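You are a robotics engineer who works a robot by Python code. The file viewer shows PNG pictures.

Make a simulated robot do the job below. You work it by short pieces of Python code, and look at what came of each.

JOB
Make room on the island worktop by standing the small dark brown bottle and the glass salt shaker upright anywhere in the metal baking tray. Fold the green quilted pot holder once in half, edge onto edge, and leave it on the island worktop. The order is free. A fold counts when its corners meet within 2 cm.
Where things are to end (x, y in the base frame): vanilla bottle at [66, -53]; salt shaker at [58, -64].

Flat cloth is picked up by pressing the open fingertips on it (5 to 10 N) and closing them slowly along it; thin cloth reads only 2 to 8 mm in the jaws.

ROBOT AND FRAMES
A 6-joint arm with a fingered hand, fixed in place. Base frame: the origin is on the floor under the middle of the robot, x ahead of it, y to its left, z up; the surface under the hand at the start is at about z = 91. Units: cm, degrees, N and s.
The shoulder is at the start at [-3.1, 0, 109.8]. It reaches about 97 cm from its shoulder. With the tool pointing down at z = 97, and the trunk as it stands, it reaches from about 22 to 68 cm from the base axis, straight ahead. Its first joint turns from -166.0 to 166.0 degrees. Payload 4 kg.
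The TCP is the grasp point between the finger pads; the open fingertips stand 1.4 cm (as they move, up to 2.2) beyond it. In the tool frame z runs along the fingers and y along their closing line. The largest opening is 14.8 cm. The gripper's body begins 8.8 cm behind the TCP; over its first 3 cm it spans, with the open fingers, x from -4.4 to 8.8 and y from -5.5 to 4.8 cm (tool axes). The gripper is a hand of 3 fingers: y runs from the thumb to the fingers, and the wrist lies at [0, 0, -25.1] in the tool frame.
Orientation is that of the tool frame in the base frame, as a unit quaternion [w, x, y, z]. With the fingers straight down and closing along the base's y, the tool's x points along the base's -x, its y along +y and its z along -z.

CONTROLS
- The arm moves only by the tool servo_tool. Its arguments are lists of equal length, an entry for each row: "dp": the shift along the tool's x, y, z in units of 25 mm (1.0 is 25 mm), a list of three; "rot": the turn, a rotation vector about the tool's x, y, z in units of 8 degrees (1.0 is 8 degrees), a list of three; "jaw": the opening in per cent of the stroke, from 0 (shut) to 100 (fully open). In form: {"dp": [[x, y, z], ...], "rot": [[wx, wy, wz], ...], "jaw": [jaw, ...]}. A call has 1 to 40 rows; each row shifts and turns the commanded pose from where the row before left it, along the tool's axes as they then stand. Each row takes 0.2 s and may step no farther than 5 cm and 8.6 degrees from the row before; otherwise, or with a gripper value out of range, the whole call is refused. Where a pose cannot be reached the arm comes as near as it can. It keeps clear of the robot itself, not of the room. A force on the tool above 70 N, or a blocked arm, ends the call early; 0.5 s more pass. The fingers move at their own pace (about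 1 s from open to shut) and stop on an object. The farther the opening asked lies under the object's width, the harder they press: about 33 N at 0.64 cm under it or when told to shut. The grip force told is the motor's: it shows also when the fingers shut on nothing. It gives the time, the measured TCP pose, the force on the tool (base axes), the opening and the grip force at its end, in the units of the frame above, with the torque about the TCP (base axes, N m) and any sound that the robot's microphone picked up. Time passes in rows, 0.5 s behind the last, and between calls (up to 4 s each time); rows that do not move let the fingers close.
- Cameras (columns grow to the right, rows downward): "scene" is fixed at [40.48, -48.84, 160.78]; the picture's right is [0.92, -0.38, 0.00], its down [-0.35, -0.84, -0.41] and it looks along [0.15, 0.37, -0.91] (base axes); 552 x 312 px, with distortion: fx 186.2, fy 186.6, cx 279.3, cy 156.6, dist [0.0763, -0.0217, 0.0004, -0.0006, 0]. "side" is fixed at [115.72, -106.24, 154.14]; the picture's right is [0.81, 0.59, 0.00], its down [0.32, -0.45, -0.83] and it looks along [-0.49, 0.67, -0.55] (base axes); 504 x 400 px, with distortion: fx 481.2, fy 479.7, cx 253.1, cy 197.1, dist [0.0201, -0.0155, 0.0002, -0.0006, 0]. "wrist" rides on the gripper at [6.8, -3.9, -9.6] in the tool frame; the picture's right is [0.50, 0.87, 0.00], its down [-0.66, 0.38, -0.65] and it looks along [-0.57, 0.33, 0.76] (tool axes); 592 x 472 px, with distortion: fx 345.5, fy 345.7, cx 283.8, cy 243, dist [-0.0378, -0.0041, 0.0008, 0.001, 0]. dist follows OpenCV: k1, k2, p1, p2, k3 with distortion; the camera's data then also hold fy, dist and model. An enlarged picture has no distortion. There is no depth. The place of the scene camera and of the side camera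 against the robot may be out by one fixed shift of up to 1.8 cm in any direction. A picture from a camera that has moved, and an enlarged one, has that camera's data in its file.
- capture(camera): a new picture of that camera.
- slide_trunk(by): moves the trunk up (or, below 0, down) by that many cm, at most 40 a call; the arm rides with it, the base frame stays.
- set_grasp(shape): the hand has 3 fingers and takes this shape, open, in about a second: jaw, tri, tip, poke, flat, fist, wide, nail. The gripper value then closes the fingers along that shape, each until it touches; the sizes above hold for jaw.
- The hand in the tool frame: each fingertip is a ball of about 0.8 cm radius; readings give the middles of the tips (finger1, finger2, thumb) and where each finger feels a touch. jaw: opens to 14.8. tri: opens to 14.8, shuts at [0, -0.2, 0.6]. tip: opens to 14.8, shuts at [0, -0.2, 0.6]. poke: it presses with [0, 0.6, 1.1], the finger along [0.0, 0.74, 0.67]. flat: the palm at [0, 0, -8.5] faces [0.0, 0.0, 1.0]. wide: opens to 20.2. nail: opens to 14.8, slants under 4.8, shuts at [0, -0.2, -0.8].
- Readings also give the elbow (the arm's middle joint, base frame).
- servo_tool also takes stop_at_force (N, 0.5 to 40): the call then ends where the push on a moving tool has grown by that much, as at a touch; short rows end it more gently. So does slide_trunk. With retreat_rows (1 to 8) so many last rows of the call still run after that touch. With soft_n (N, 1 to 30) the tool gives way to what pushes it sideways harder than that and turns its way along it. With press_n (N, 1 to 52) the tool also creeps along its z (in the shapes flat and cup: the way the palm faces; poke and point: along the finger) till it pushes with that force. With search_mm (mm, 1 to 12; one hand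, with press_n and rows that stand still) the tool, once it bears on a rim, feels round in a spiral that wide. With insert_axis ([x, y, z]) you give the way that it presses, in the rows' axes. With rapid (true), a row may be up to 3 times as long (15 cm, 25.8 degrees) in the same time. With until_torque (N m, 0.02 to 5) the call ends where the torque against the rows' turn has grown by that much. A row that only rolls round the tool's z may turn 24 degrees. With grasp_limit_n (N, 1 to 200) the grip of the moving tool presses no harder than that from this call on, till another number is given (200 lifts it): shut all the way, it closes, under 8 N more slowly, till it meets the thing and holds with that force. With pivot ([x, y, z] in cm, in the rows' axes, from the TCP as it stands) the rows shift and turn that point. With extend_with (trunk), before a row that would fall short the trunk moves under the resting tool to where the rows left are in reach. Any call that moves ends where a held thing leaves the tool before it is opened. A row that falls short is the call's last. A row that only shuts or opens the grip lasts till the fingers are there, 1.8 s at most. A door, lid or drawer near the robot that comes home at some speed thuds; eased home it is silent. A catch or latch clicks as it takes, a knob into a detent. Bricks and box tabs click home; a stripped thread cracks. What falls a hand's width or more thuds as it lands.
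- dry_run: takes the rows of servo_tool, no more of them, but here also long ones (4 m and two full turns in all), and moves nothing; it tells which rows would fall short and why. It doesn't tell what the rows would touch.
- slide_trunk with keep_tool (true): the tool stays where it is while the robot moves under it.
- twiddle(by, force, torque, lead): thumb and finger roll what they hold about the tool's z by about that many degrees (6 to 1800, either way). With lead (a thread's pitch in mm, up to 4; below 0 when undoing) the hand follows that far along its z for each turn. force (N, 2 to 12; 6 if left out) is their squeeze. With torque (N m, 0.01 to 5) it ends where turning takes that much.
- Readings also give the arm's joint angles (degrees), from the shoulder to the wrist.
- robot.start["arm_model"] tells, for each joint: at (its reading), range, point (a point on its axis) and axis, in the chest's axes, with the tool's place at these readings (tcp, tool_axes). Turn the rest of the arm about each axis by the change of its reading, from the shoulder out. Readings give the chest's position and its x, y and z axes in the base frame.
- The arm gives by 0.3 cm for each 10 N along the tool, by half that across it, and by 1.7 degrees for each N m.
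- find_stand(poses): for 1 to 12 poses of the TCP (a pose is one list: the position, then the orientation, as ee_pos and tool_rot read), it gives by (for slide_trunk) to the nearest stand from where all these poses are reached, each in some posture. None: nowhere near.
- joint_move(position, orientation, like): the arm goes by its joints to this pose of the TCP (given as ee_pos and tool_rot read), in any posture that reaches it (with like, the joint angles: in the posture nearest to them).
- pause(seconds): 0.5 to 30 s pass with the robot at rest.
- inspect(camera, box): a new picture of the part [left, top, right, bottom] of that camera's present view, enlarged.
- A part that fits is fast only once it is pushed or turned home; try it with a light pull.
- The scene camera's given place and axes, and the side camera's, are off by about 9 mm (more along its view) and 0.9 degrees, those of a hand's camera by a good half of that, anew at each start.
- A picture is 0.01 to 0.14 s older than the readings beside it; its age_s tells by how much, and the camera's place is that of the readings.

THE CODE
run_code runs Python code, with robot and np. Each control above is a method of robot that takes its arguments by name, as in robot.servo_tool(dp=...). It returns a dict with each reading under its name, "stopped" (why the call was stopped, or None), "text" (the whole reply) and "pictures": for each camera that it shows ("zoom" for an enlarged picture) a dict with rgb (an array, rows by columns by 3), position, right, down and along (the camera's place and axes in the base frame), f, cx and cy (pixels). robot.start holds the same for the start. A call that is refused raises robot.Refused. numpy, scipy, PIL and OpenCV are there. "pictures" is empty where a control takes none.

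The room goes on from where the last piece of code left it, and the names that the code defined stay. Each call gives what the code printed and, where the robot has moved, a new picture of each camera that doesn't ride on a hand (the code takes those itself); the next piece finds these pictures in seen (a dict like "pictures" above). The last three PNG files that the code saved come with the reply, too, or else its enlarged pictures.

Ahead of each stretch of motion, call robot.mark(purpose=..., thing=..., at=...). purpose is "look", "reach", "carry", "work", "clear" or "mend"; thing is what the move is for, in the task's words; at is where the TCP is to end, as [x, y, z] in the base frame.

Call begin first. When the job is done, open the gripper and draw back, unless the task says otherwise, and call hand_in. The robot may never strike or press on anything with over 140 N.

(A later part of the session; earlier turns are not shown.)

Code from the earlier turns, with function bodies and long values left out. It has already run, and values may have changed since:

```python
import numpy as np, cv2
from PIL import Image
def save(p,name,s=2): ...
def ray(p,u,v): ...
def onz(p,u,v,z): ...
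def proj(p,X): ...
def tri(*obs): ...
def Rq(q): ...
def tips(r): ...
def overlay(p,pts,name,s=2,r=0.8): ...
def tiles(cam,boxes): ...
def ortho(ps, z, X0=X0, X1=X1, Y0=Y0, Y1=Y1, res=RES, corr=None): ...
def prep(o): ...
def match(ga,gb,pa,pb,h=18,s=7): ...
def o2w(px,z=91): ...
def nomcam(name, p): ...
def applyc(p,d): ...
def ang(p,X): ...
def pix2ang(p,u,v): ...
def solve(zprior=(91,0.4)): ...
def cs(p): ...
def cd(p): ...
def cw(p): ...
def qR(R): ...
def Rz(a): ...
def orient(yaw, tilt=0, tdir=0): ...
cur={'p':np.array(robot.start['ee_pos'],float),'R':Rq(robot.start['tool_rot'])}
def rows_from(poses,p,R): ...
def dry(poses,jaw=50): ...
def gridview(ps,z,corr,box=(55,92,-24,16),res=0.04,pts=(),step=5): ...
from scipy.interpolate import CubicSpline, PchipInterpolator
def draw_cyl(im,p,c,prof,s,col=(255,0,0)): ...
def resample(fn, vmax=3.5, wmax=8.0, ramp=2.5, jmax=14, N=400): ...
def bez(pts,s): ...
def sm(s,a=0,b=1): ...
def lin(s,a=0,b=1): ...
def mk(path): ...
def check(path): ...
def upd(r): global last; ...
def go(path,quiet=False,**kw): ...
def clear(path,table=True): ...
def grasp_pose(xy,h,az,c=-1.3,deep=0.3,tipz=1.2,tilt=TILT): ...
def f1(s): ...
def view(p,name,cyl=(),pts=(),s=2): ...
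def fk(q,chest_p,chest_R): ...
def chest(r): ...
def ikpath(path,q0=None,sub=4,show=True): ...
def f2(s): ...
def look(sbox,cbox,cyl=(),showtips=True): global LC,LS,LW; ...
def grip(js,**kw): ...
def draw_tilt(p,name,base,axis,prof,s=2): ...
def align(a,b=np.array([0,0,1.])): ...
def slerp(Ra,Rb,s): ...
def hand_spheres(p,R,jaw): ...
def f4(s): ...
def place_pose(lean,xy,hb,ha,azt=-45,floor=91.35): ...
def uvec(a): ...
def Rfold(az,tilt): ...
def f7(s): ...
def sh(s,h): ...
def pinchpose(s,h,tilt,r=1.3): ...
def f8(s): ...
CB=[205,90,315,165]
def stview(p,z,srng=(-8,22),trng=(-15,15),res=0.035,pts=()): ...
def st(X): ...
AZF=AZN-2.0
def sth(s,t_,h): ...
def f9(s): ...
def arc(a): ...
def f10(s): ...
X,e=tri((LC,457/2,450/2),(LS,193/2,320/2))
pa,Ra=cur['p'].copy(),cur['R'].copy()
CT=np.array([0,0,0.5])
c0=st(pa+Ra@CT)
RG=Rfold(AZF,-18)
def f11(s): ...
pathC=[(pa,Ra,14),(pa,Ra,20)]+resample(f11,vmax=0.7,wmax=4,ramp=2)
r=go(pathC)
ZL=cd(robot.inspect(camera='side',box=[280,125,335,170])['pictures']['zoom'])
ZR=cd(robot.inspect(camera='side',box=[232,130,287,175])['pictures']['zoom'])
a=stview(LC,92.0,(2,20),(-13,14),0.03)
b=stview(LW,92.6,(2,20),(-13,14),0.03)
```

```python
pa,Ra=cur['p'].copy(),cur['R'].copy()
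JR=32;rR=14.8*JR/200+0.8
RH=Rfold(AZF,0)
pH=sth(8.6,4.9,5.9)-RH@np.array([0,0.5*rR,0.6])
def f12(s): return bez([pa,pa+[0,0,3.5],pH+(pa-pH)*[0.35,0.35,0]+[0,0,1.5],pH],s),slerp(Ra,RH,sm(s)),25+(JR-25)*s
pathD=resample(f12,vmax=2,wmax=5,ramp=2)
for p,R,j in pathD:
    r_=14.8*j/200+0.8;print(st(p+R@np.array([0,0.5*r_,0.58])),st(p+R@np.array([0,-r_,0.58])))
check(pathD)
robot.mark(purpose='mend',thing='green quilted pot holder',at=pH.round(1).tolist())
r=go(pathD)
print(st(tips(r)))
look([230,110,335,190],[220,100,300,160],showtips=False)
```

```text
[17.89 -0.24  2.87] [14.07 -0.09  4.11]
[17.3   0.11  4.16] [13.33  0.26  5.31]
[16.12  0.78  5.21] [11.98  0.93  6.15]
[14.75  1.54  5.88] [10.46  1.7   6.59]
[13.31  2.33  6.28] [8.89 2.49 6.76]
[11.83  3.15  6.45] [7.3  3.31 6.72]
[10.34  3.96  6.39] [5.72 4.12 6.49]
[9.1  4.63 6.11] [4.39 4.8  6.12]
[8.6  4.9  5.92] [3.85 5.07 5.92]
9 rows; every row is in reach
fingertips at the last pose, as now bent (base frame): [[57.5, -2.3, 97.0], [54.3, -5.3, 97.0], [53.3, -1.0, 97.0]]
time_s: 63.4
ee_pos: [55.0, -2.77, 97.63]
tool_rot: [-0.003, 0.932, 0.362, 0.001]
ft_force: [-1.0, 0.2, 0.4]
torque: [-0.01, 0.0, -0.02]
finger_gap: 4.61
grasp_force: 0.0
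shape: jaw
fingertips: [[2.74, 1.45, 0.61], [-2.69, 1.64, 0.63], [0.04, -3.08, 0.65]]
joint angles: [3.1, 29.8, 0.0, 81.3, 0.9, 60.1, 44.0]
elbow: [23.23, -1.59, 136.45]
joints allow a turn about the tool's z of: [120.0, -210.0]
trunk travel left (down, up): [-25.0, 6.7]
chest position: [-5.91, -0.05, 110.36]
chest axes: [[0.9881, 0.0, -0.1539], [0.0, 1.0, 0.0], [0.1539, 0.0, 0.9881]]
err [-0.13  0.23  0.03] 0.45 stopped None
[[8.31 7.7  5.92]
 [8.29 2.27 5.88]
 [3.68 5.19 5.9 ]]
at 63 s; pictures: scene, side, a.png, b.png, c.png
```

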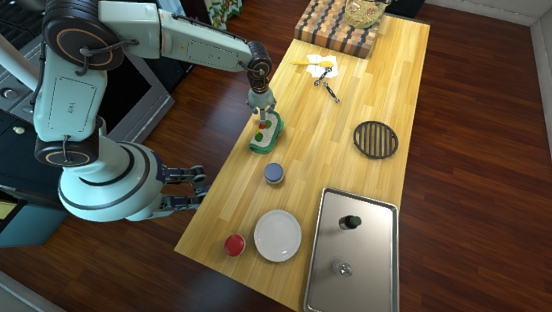

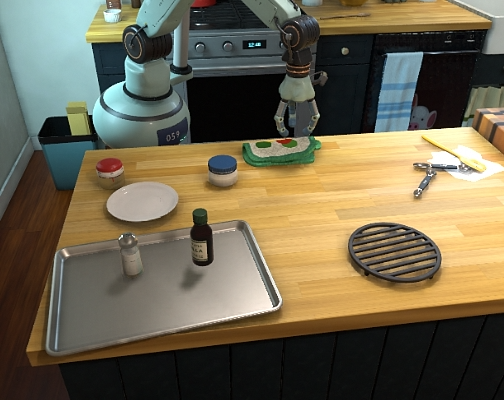

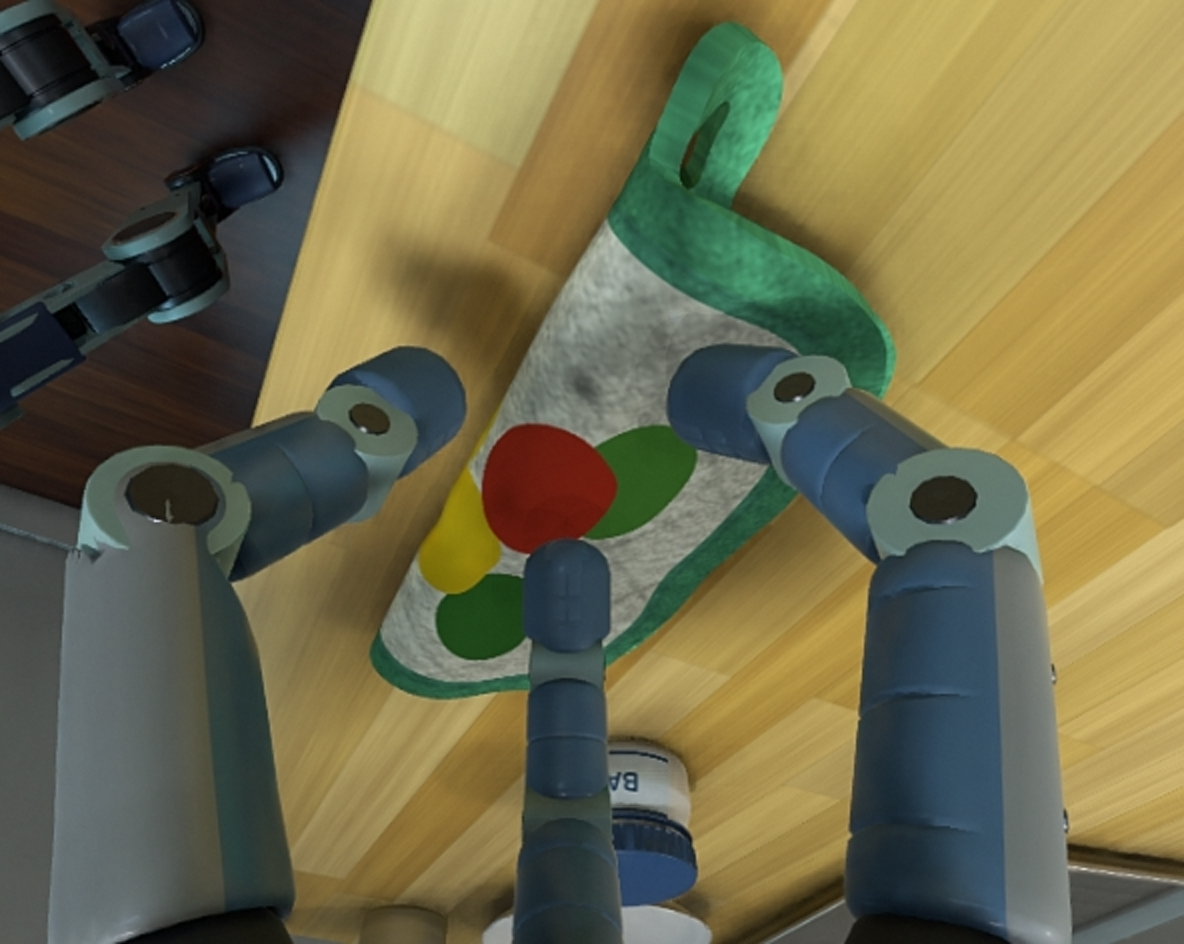

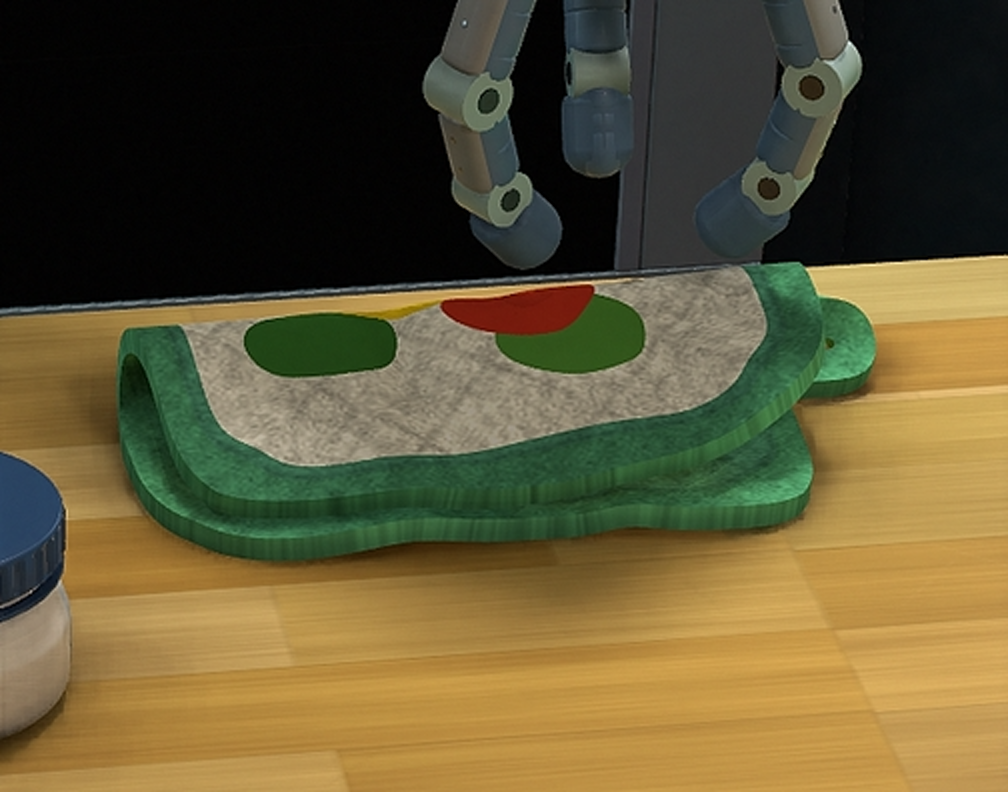

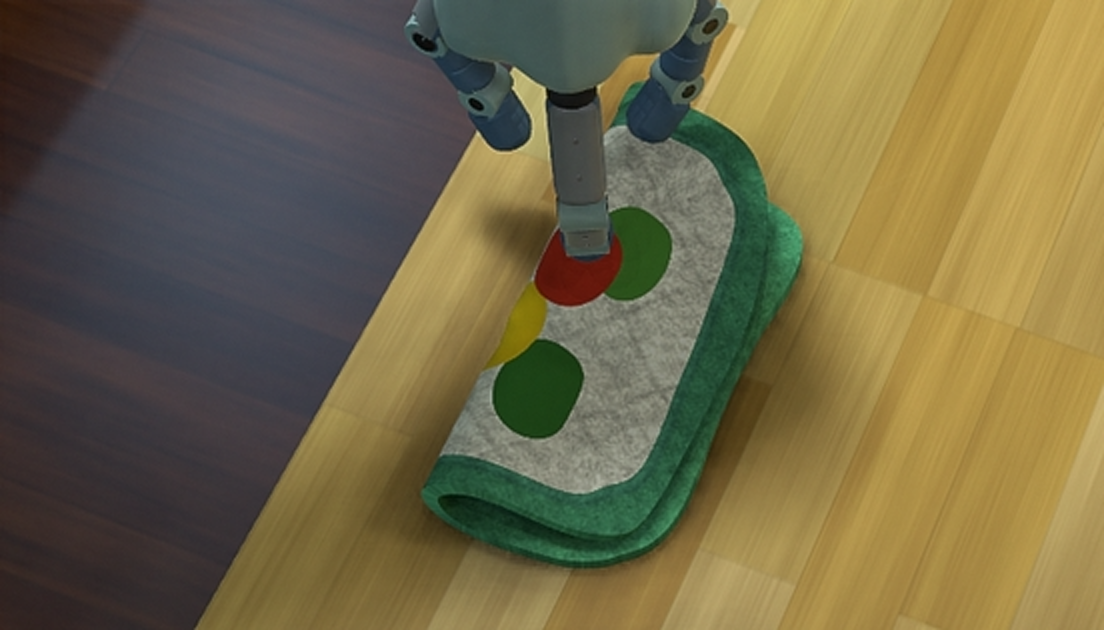

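```python
def curve3d(pA,ptsA,pB,ptsB,sc=2):
    ptsB=np.array(ptsB,float)/sc;k=np.arange(len(ptsB));dense=PchipInterpolator(k,ptsB)(np.linspace(0,k[-1],300))
    RB_=[ray(pB,*q) for q in dense];oB=RB_[0][0];dB=np.array([r_[1] for r_ in RB_]);out=[]
    for q in ptsA:
        o,d=ray(pA,q[0]/sc,q[1]/sc);nrm=np.cross(d,oB-o);nrm/=np.linalg.norm(nrm);e=dB@nrm
        c=[tri((pA,q[0]/sc,q[1]/sc),(pB,*dense[i]))[0] for i in np.where(e[:-1]*e[1:]<=0)[0]]
        c=[x for x in c if 90.8<x[2]<96.5];out.append(c);print(q,[st(x).round(2).tolist() for x in c])
    return out
sideTop=[(135,335),(165,410),(185,460),(215,490),(260,501),(350,499),(450,486),(550,483),(650,455),(720,430),(775,393),(810,360),(823,325),(815,285)]
scTop=[(440,493),(490,505),(540,528),(590,537),(630,526),(665,477),(700,415),(735,340),(760,270),(769,215),(758,165),(730,128),(700,110)]
_=curve3d(LS,sideTop,LC,scTop)
sideBot=[(122,440),(150,500),(200,530),(270,541),(340,533),(450,518),(560,517),(650,505),(760,505),(800,493),(813,470),(805,435)]
print('base');print(np.array([st(onz(LS,a/2,b/2,91.95)) for a,b in sideBot]))
a=stview(LC,92.0,(2,20),(-13,14),0.03);b=stview(LC,94.3,(2,20),(-13,14),0.03);Image.fromarray(np.vstack([a,b])).save('a.png')
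```

```text
(135, 335) []
(165, 410) [[14.15, -8.89, 4.17]]
(185, 460) [[13.49, -8.25, 2.24]]
(215, 490) [[13.83, -7.47, 1.44]]
(260, 501) [[14.33, -6.33, 1.29]]
(350, 499) [[14.54, -3.92, 1.27]]
(450, 486) [[14.77, -1.19, 1.62]]
(550, 483) [[14.71, 1.55, 1.44]]
(650, 455) [[14.66, 4.32, 2.08]]
(720, 430) [[14.33, 6.35, 2.54]]
(775, 393) [[13.67, 8.0, 3.21]]
(810, 360) [[12.66, 9.2, 3.61]]
(823, 325) [[11.38, 9.88, 3.98]]
(815, 285) []
base
[[ 9.63 -9.47  0.85]
 [13.09 -9.15  0.85]
 [14.9  -8.03  0.85]
 [15.73 -6.25  0.85]
 [15.56 -4.32  0.85]
 [15.16 -1.23  0.85]
 [15.51  1.74  0.85]
 [15.2   4.31  0.85]
 [15.6   7.28  0.85]
 [15.1   8.53  0.85]
 [13.89  9.2   0.85]
 [11.91  9.49  0.85]]
at 63 s; pictures: a.png
```

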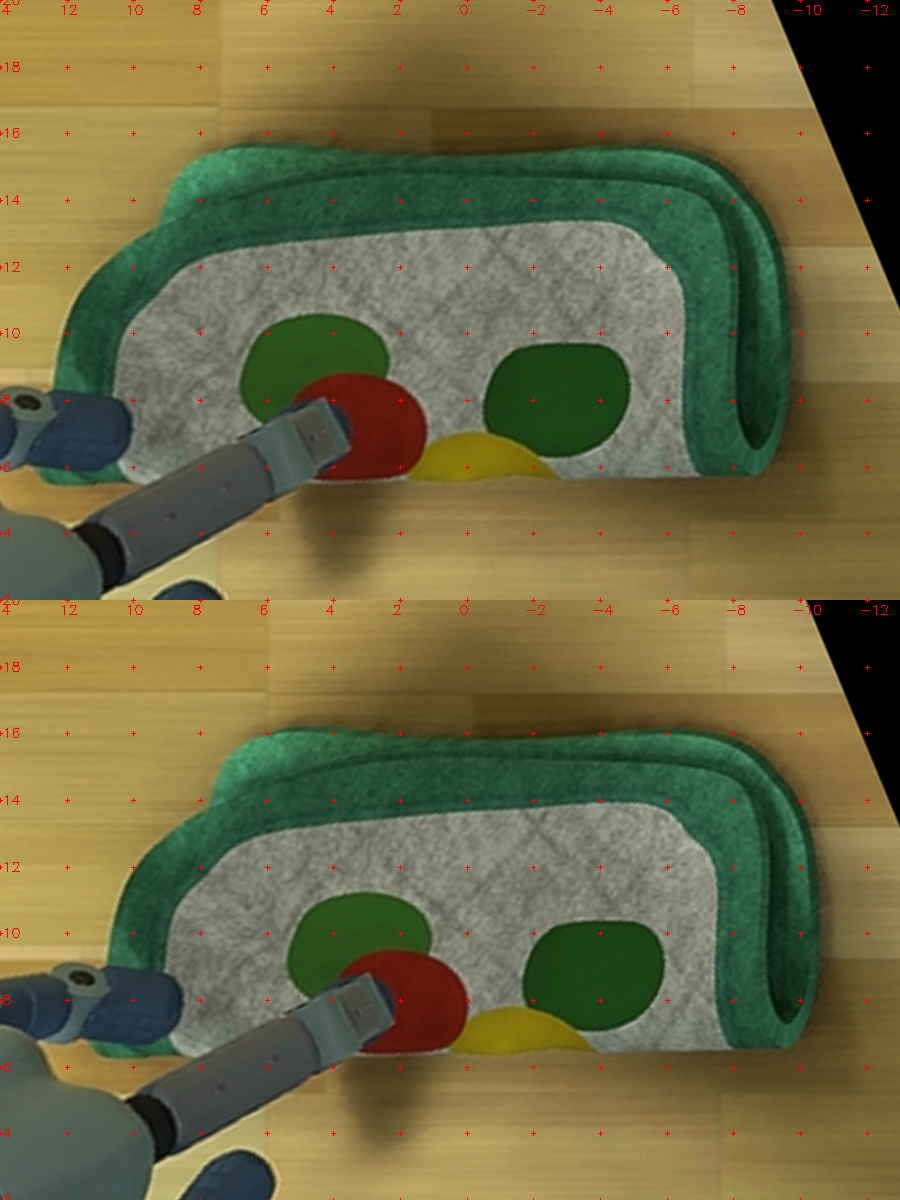

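```python
pa,Ra=cur['p'].copy(),cur['R'].copy()
PM=np.array([0,0.5*rR,0.6]);m0=st(pa+Ra@PM);print(m0)
def pm_pose(s_,t_,h,dyaw=0,tilt=0):
    R=Rfold(AZF+dyaw,tilt);return sth(s_,t_,h)-R@PM,R,JR
way=[(8.15,5.0,5.45,0),(8.1,5.0,5.0,0),(8.25,4.95,4.6,-1),(8.55,4.9,4.2,-2.5),(8.9,4.8,3.8,-4),(9.2,4.75,3.4,-5.5),(9.35,4.7,3.0,-6),(9.35,4.7,2.7,-6),(9.35,4.7,2.4,-6),(9.35,4.7,2.15,-6),(9.35,4.7,1.9,-6),(9.35,4.7,1.7,-6),(9.35,4.7,1.5,-6)]
pathE=[pm_pose(*w_) for w_ in way]
robot.mark(purpose='work',thing='green quilted pot holder',at=pathE[-3][0].round(1).tolist())
r=go(pathE,stop_at_force=8)
print(st(tips(r)))
look([230,110,335,190],[220,100,300,160],showtips=False)
```

```text
[8.34 4.96 5.92]
time_s: 66.8
ee_pos: [55.59, -3.75, 93.58]
tool_rot: [0.003, 0.948, 0.317, -0.001]
ft_force: [-1.8, 0.6, 2.5]
torque: [-0.01, 0.0, -0.02]
finger_gap: 4.71
grasp_force: 0.0
shape: jaw
fingertips: [[2.71, 1.61, 0.62], [-2.69, 1.64, 0.63], [0.04, -3.08, 0.65]]
joint angles: [3.6, 33.6, 0.0, 81.5, 0.2, 55.9, 49.5]
elbow: [24.81, -1.66, 135.05]
joints allow a turn about the tool's z of: [120.0, -220.0]
trunk travel left (down, up): [-25.0, 6.7]
chest position: [-5.93, -0.04, 110.35]
chest axes: [[0.9881, 0.0, -0.1537], [0.0, 1.0, -0.0001], [0.1537, 0.0001, 0.9881]]
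stopped in row 13: the force on the tool changed by as much as was asked; the commanded pose now lies on the row's line, as far along as the tool got
err [-0.06 -0.18  0.38] 0.44 stopped stopped in row 13: the force on the tool changed by as much as was asked; the commanded pose now lies on the row's line, as far along as the tool got
[[9.84 7.22 1.86]
 [9.14 1.86 1.87]
 [4.83 5.2  1.81]]
at 67 s; pictures: scene, side, a.png, b.png, c.png
```

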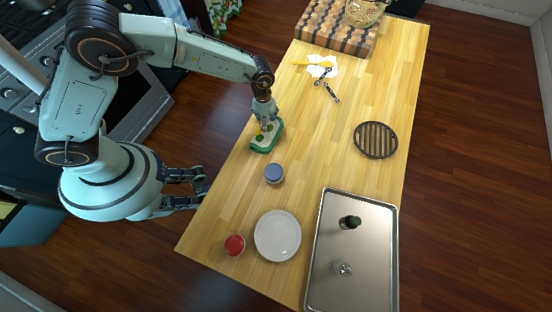

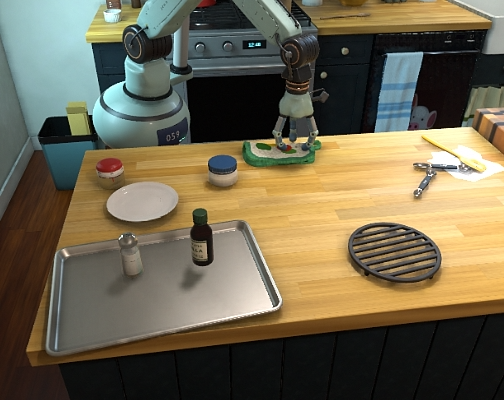

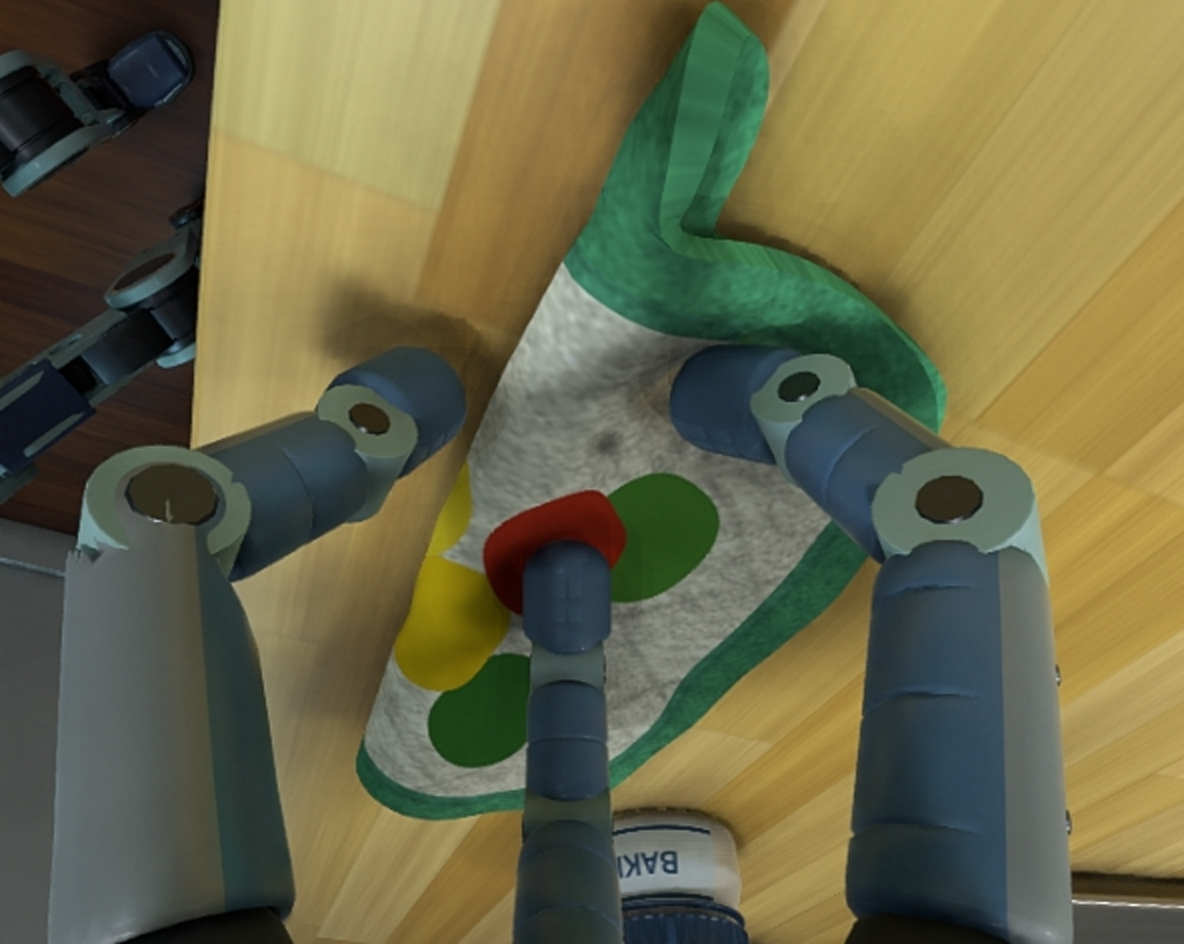

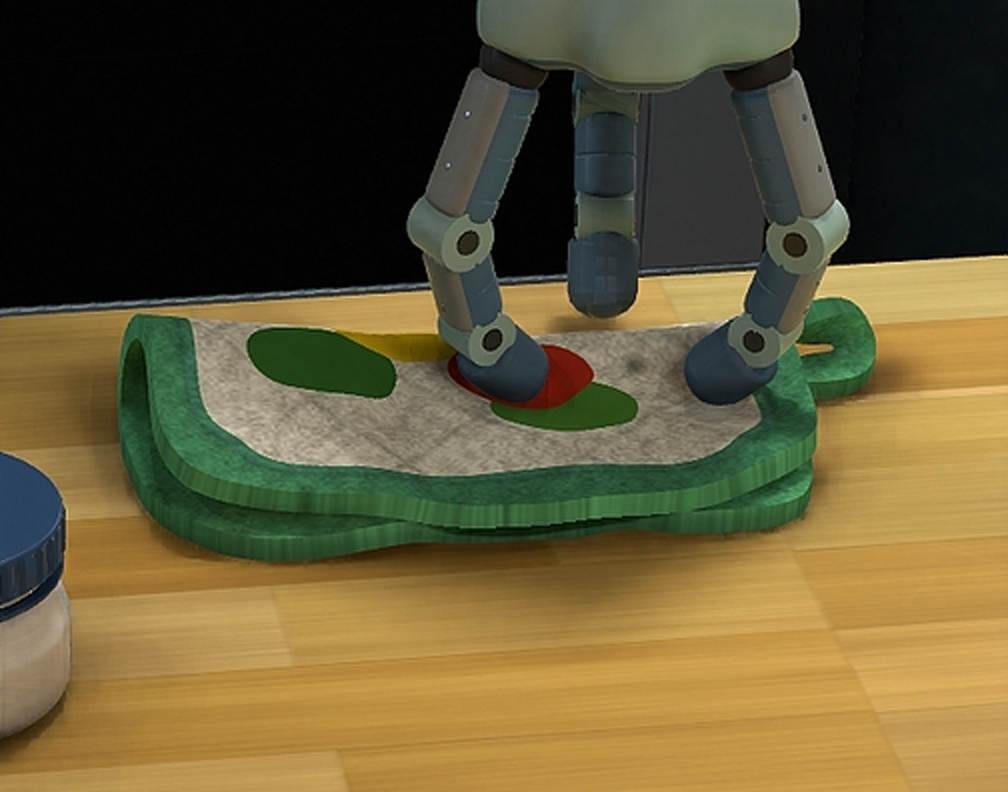

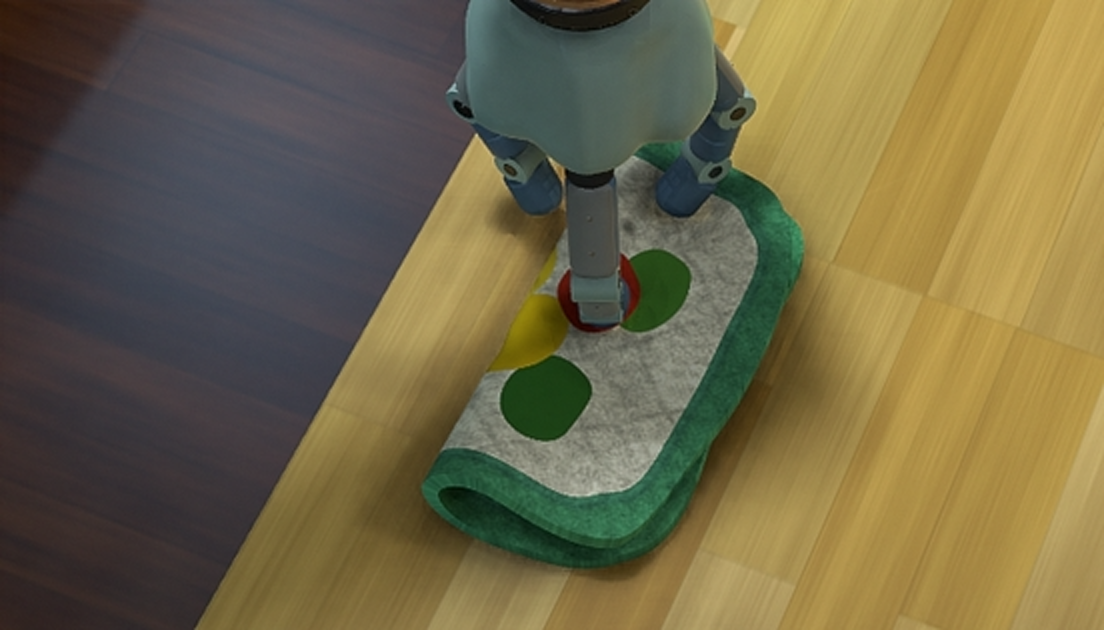

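```python
sideTop=[(165,460),(190,483),(230,497),(300,498),(430,503),(520,502),(600,488),(700,482),(760,460),(800,440),(817,415)]
scTop=[(445,487),(490,499),(540,527),(590,542),(625,533),(665,490),(710,435),(750,360),(785,290),(800,250),(792,218),(770,190),(735,167)]
_=curve3d(LS,sideTop,LC,scTop)
Image.fromarray(stview(LC,92.8,(2,20),(-13,14),0.03)).save('a.png')
r=grip([JR]*6,press_n=10)
print(st(tips(r)))
```

```text
(165, 460) []
(190, 483) [[13.49, -8.1, 1.52]]
(230, 497) [[14.25, -7.14, 1.43]]
(300, 498) [[14.76, -5.29, 1.55]]
(430, 503) [[15.48, -1.91, 1.52]]
(520, 502) [[15.57, 0.56, 1.42]]
(600, 488) [[15.72, 2.71, 1.76]]
(700, 482) [[15.74, 5.49, 1.76]]
(760, 460) [[15.43, 7.22, 2.15]]
(800, 440) [[14.13, 8.69, 1.96]]
(817, 415) [[12.15, 9.71, 1.6]]
time_s: 68.2
ee_pos: [55.7, -3.68, 93.53]
tool_rot: [0.005, 0.949, 0.317, -0.001]
ft_force: [-0.9, 0.6, 12.1]
mean force: [-0.7, 0.53, 7.9]
torque: [-0.17, -0.04, 0.0]
finger_gap: 4.71
grasp_force: 0.0
shape: jaw
fingertips: [[2.71, 1.61, 0.62], [-2.69, 1.64, 0.63], [0.04, -3.08, 0.65]]
joint angles: [3.5, 33.7, 0.0, 81.7, 0.0, 55.5, 49.6]
elbow: [24.81, -1.66, 135.05]
joints allow a turn about the tool's z of: [120.0, -220.0]
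trunk travel left (down, up): [-25.0, 6.7]
chest position: [-6.09, -0.02, 110.37]
chest axes: [[0.9882, 0.0, -0.1531], [0.0, 1.0, -0.0001], [0.1531, 0.0001, 0.9882]]
[[9.87 7.34 1.81]
 [9.17 1.99 1.83]
 [4.86 5.33 1.75]]
at 68 s; pictures: scene, side, a.png
```

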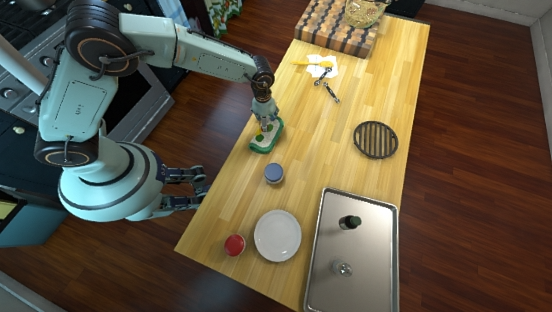

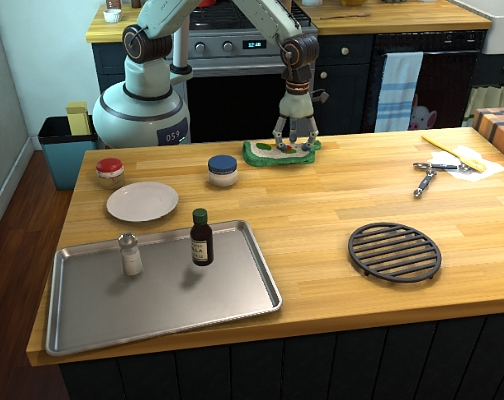

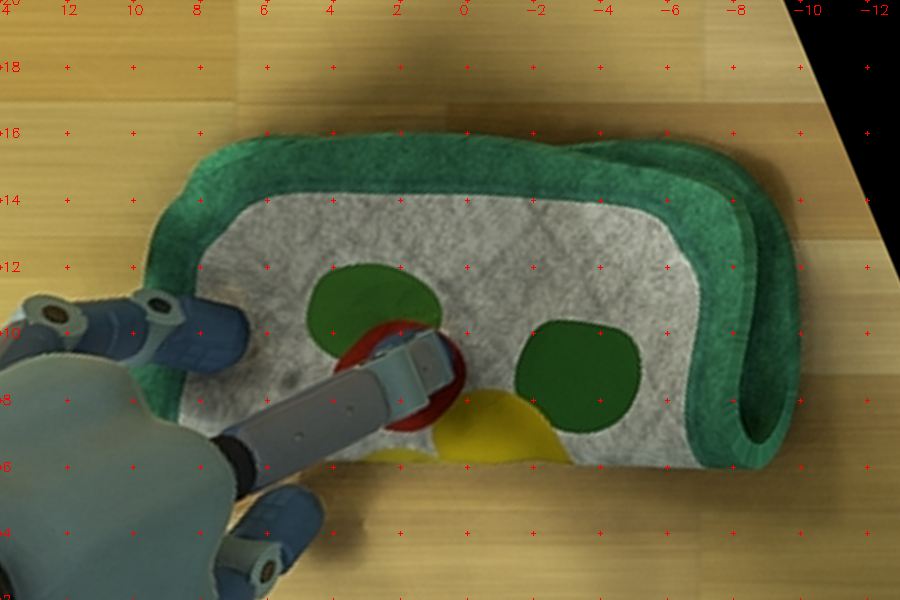

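```python
m0=st(cur['p']+cur['R']@PM);print(m0)
way=[(m0[0]+ds,m0[1],h,-6) for ds,h in [(0,2.0),(0.03,2.3),(0.08,2.65),(0.15,3.0),(0.22,3.4),(0.3,3.8),(0.35,4.3),(0.35,4.9),(0.35,5.6),(0.35,6.2)]]
pathF=[pm_pose(*w_) for w_ in way]
robot.mark(purpose='clear',thing='green quilted pot holder',at=pathF[-1][0].round(1).tolist())
r=go(pathF)
print(st(tips(r)))
look([230,110,335,190],[220,100,300,160],showtips=False)
```

```text
[9.47 4.66 1.84]
time_s: 70.7
ee_pos: [56.25, -3.99, 97.39]
tool_rot: [-0.003, 0.949, 0.316, 0.0]
ft_force: [-0.5, 0.2, 0.3]
torque: [-0.02, 0.03, 0.01]
finger_gap: 4.71
grasp_force: 0.0
shape: jaw
fingertips: [[2.71, 1.61, 0.62], [-2.69, 1.64, 0.63], [0.04, -3.08, 0.65]]
joint angles: [4.2, 31.6, 0.0, 78.4, 1.2, 61.3, 48.4]
elbow: [23.8, -1.59, 135.6]
joints allow a turn about the tool's z of: [120.0, -220.0]
trunk travel left (down, up): [-25.0, 6.7]
chest position: [-5.98, 0.01, 110.24]
chest axes: [[0.9881, 0.0, -0.1541], [0.0, 1.0, 0.0], [0.1541, 0.0, 0.9881]]
err [ 0.3  -0.06 -0.51] 0.36 stopped None
[[10.47  7.52  5.67]
 [ 9.76  2.16  5.65]
 [ 5.46  5.52  5.66]]
at 71 s; pictures: scene, side, a.png, b.png, c.png
```

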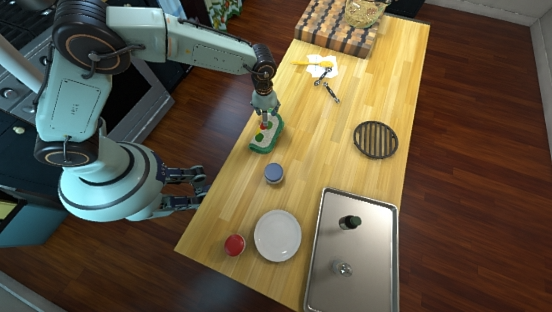

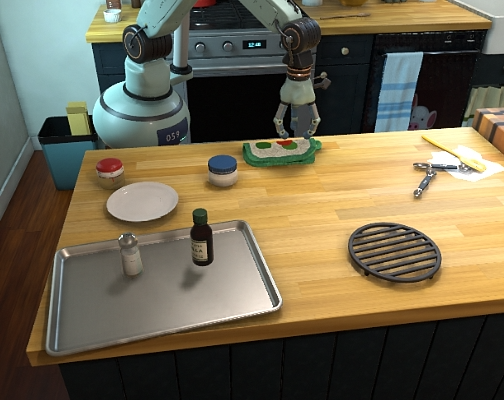

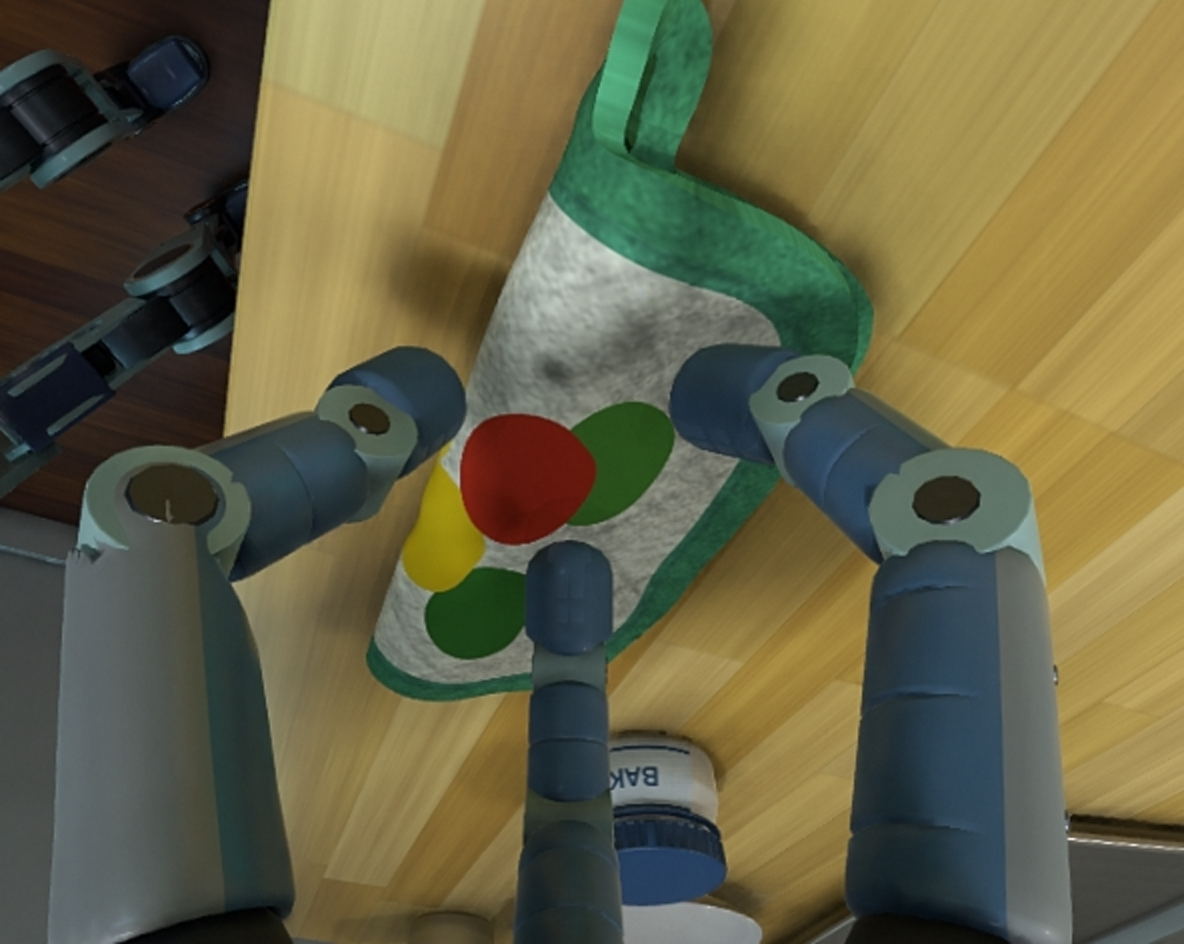

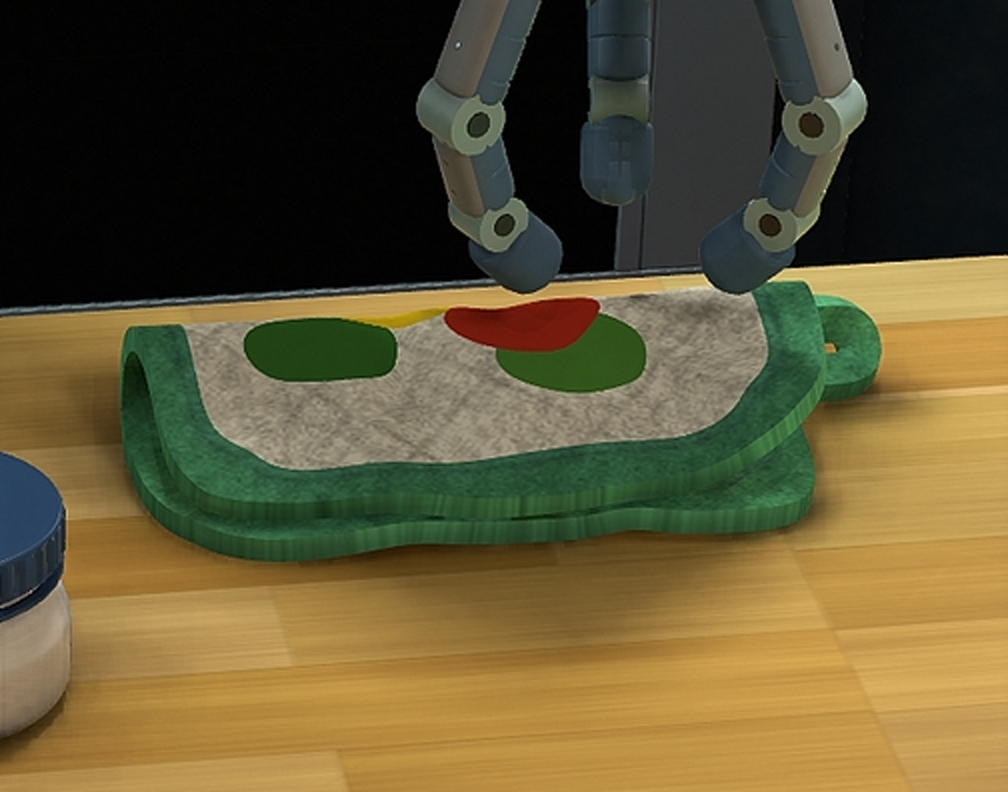

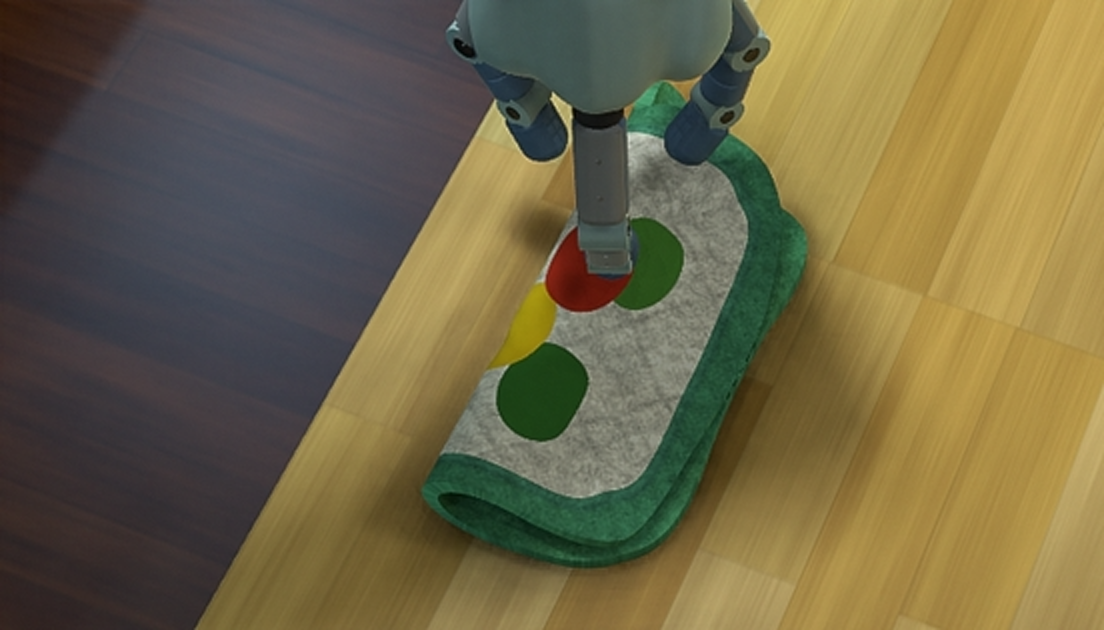

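```python
sideTop=[(190,478),(215,495),(260,504),(350,502),(450,494),(550,493),(650,477),(700,466),(750,443),(790,412),(815,380),(825,345)]
scTop=[(445,493),(490,505),(540,528),(590,541),(615,541),(635,527),(668,483),(705,425),(745,345),(770,275),(780,215),(772,175),(748,145),(730,133)]
_=curve3d(LS,sideTop,LC,scTop)
ZL=cd(robot.inspect(camera='side',box=[285,128,330,168])['pictures']['zoom'])
ZC=cs(robot.inspect(camera='scene',box=[258,105,298,135])['pictures']['zoom'])
view(ZL,'a.png');view(ZC,'b.png')
a=stview(LC,92.0,(2,20),(-13,14),0.03);b=stview(LW,93.3,(2,20),(-13,14),0.03);Image.fromarray(np.vstack([a,b])).save('c.png')
```

```text
(190, 478) [[13.87, -8.16, 1.89]]
(215, 495) [[14.15, -7.53, 1.46]]
(260, 504) [[14.46, -6.33, 1.27]]
(350, 502) [[14.83, -3.97, 1.34]]
(450, 494) [[15.14, -1.3, 1.55]]
(550, 493) [[15.16, 1.47, 1.39]]
(650, 477) [[15.05, 4.28, 1.64]]
(700, 466) [[14.85, 5.68, 1.74]]
(750, 443) [[14.58, 7.12, 2.19]]
(790, 412) [[14.06, 8.33, 2.8]]
(815, 380) [[13.25, 9.21, 3.3]]
(825, 345) [[11.76, 9.88, 3.57]]
at 71 s; pictures: a.png, b.png, c.png
```

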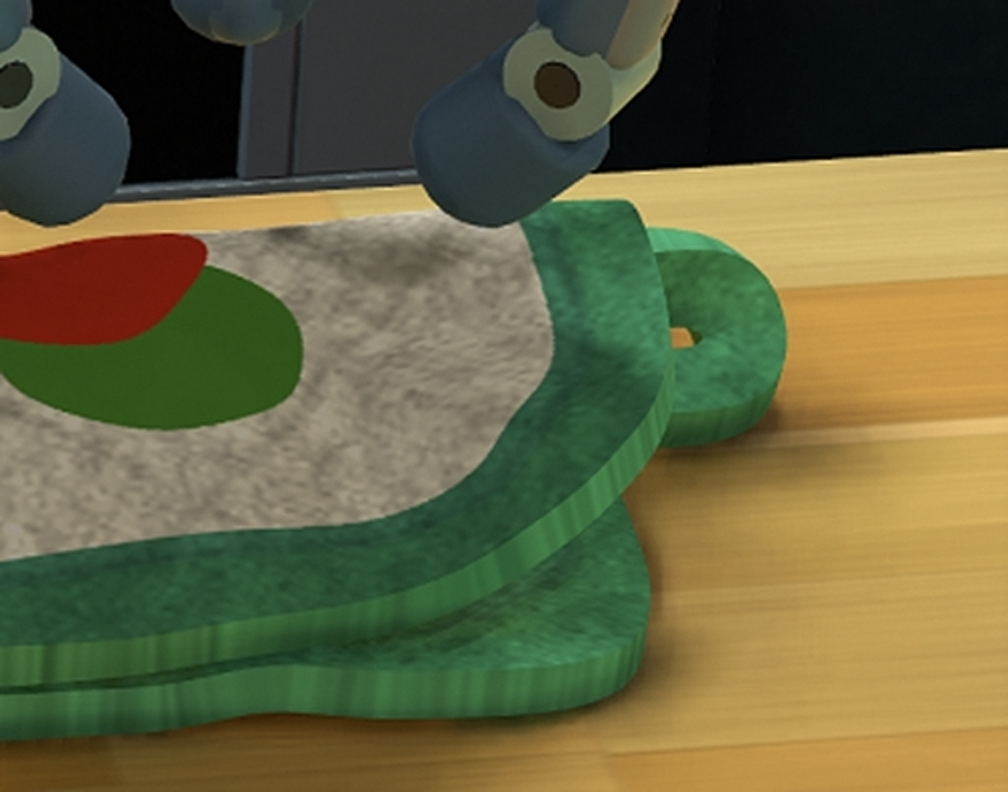

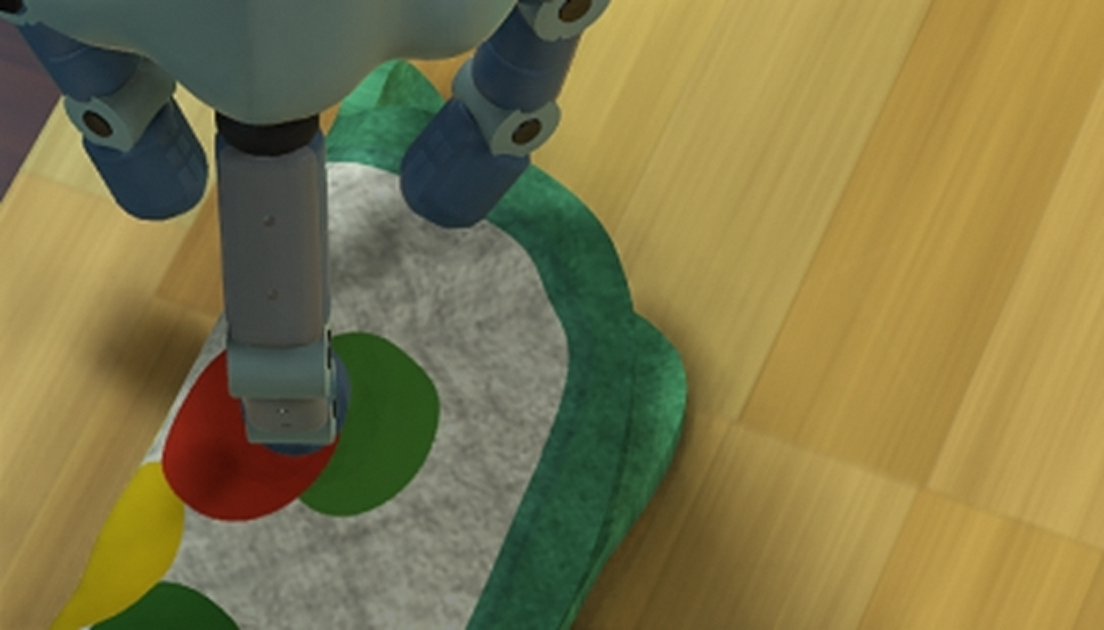

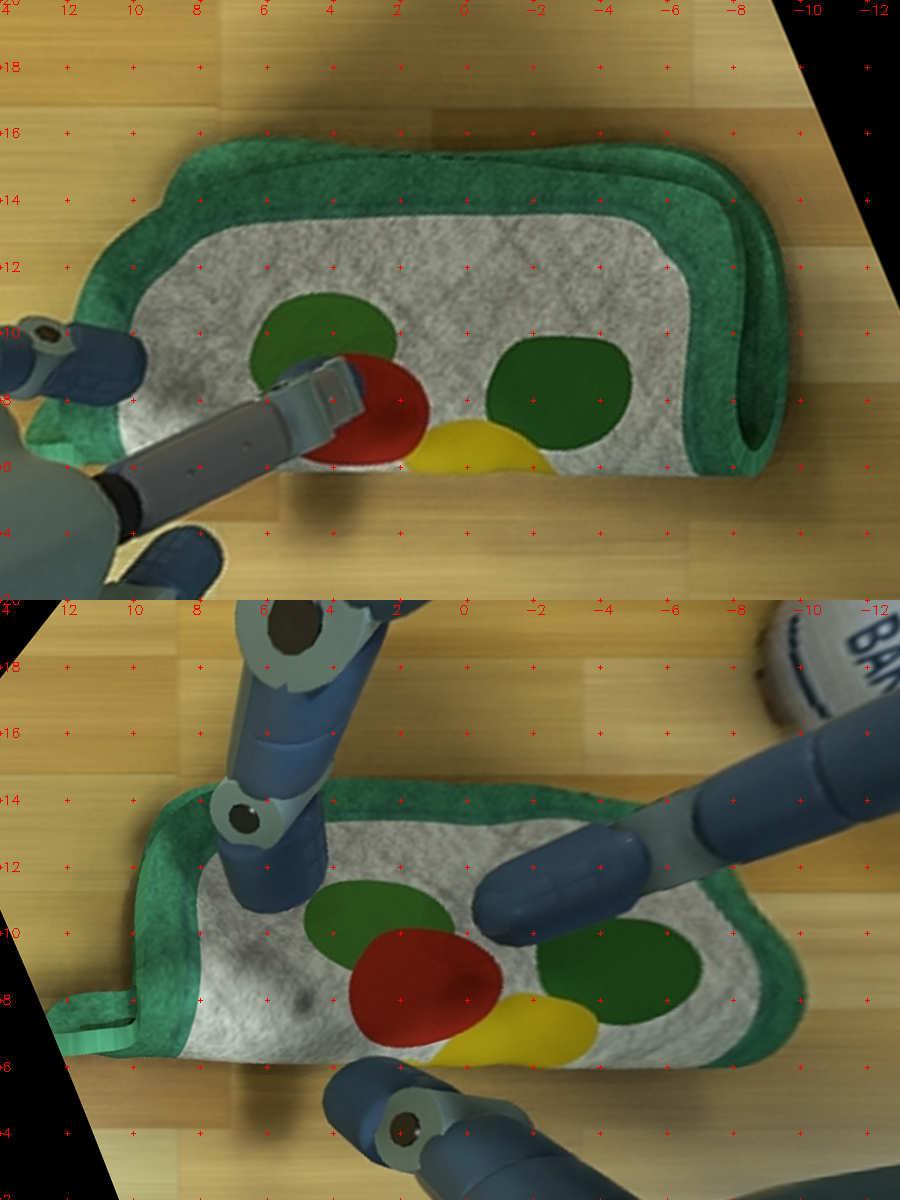

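```python
JR=15;rR=14.8*JR/200+0.8;PMn=np.array([0,0.5*rR,0.5])
m0=st(cur['p']+cur['R']@PMn);print(m0)
PM=PMn
way=[(m0[0]-0.4,m0[1]+0.5,5.75,-4),(8.6,6.4,5.55,-1.5),(8.3,6.8,5.2,0),(8.3,6.8,4.8,0),(8.5,6.75,4.45,-0.5),(8.9,6.65,4.1,-1.5),(9.35,6.55,3.8,-3),(9.8,6.45,3.5,-4.2),(10.2,6.35,3.2,-5.4),(10.4,6.3,2.9,-6),(10.4,6.3,2.6,-6),(10.4,6.3,2.3,-6),(10.4,6.3,2.05,-6),(10.4,6.3,1.85,-6),(10.4,6.3,1.7,-6),(10.4,6.3,1.55,-6),(10.4,6.3,1.4,-6)]
pathE=[pm_pose(*w_) for w_ in way]
robot.mark(purpose='mend',thing='green quilted pot holder',at=pathE[-4][0].round(1).tolist())
r=go(pathE,stop_at_force=10)
print(st(tips(r)))
look([230,110,335,190],[220,100,300,160],showtips=False)
```

```text
[9.45 4.92 5.78]
time_s: 75.1
ee_pos: [57.57, -3.63, 93.73]
tool_rot: [0.002, 0.949, 0.316, -0.001]
ft_force: [0.3, 0.3, 2.4]
torque: [0.0, -0.02, 0.02]
finger_gap: 2.2
grasp_force: 0.0
shape: jaw
fingertips: [[1.69, 0.98, 0.64], [-1.53, 0.97, 0.6], [-0.06, -1.95, 0.64]]
joint angles: [3.5, 36.5, 0.0, 75.9, 0.4, 58.7, 49.5]
elbow: [26.31, -1.58, 133.62]
joints allow a turn about the tool's z of: [120.0, -220.0]
trunk travel left (down, up): [-25.0, 6.7]
chest position: [-6.01, 0.01, 110.23]
chest axes: [[0.9881, 0.0, -0.1538], [0.0, 1.0, 0.0], [0.1538, 0.0, 0.9881]]
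stopped in row 17: the force on the tool changed by as much as was asked; the commanded pose now lies on the row's line, as far along as the tool got
err [-0.33  0.06  0.73] 0.28 stopped stopped in row 17: the force on the tool changed by as much as was asked; the commanded pose now lies on the row's line, as far along as the tool got
[[10.38  7.78  1.99]
 [ 9.93  4.59  2.04]
 [ 7.24  6.45  1.98]]
at 75 s; pictures: scene, side, a.png, b.png, c.png
```

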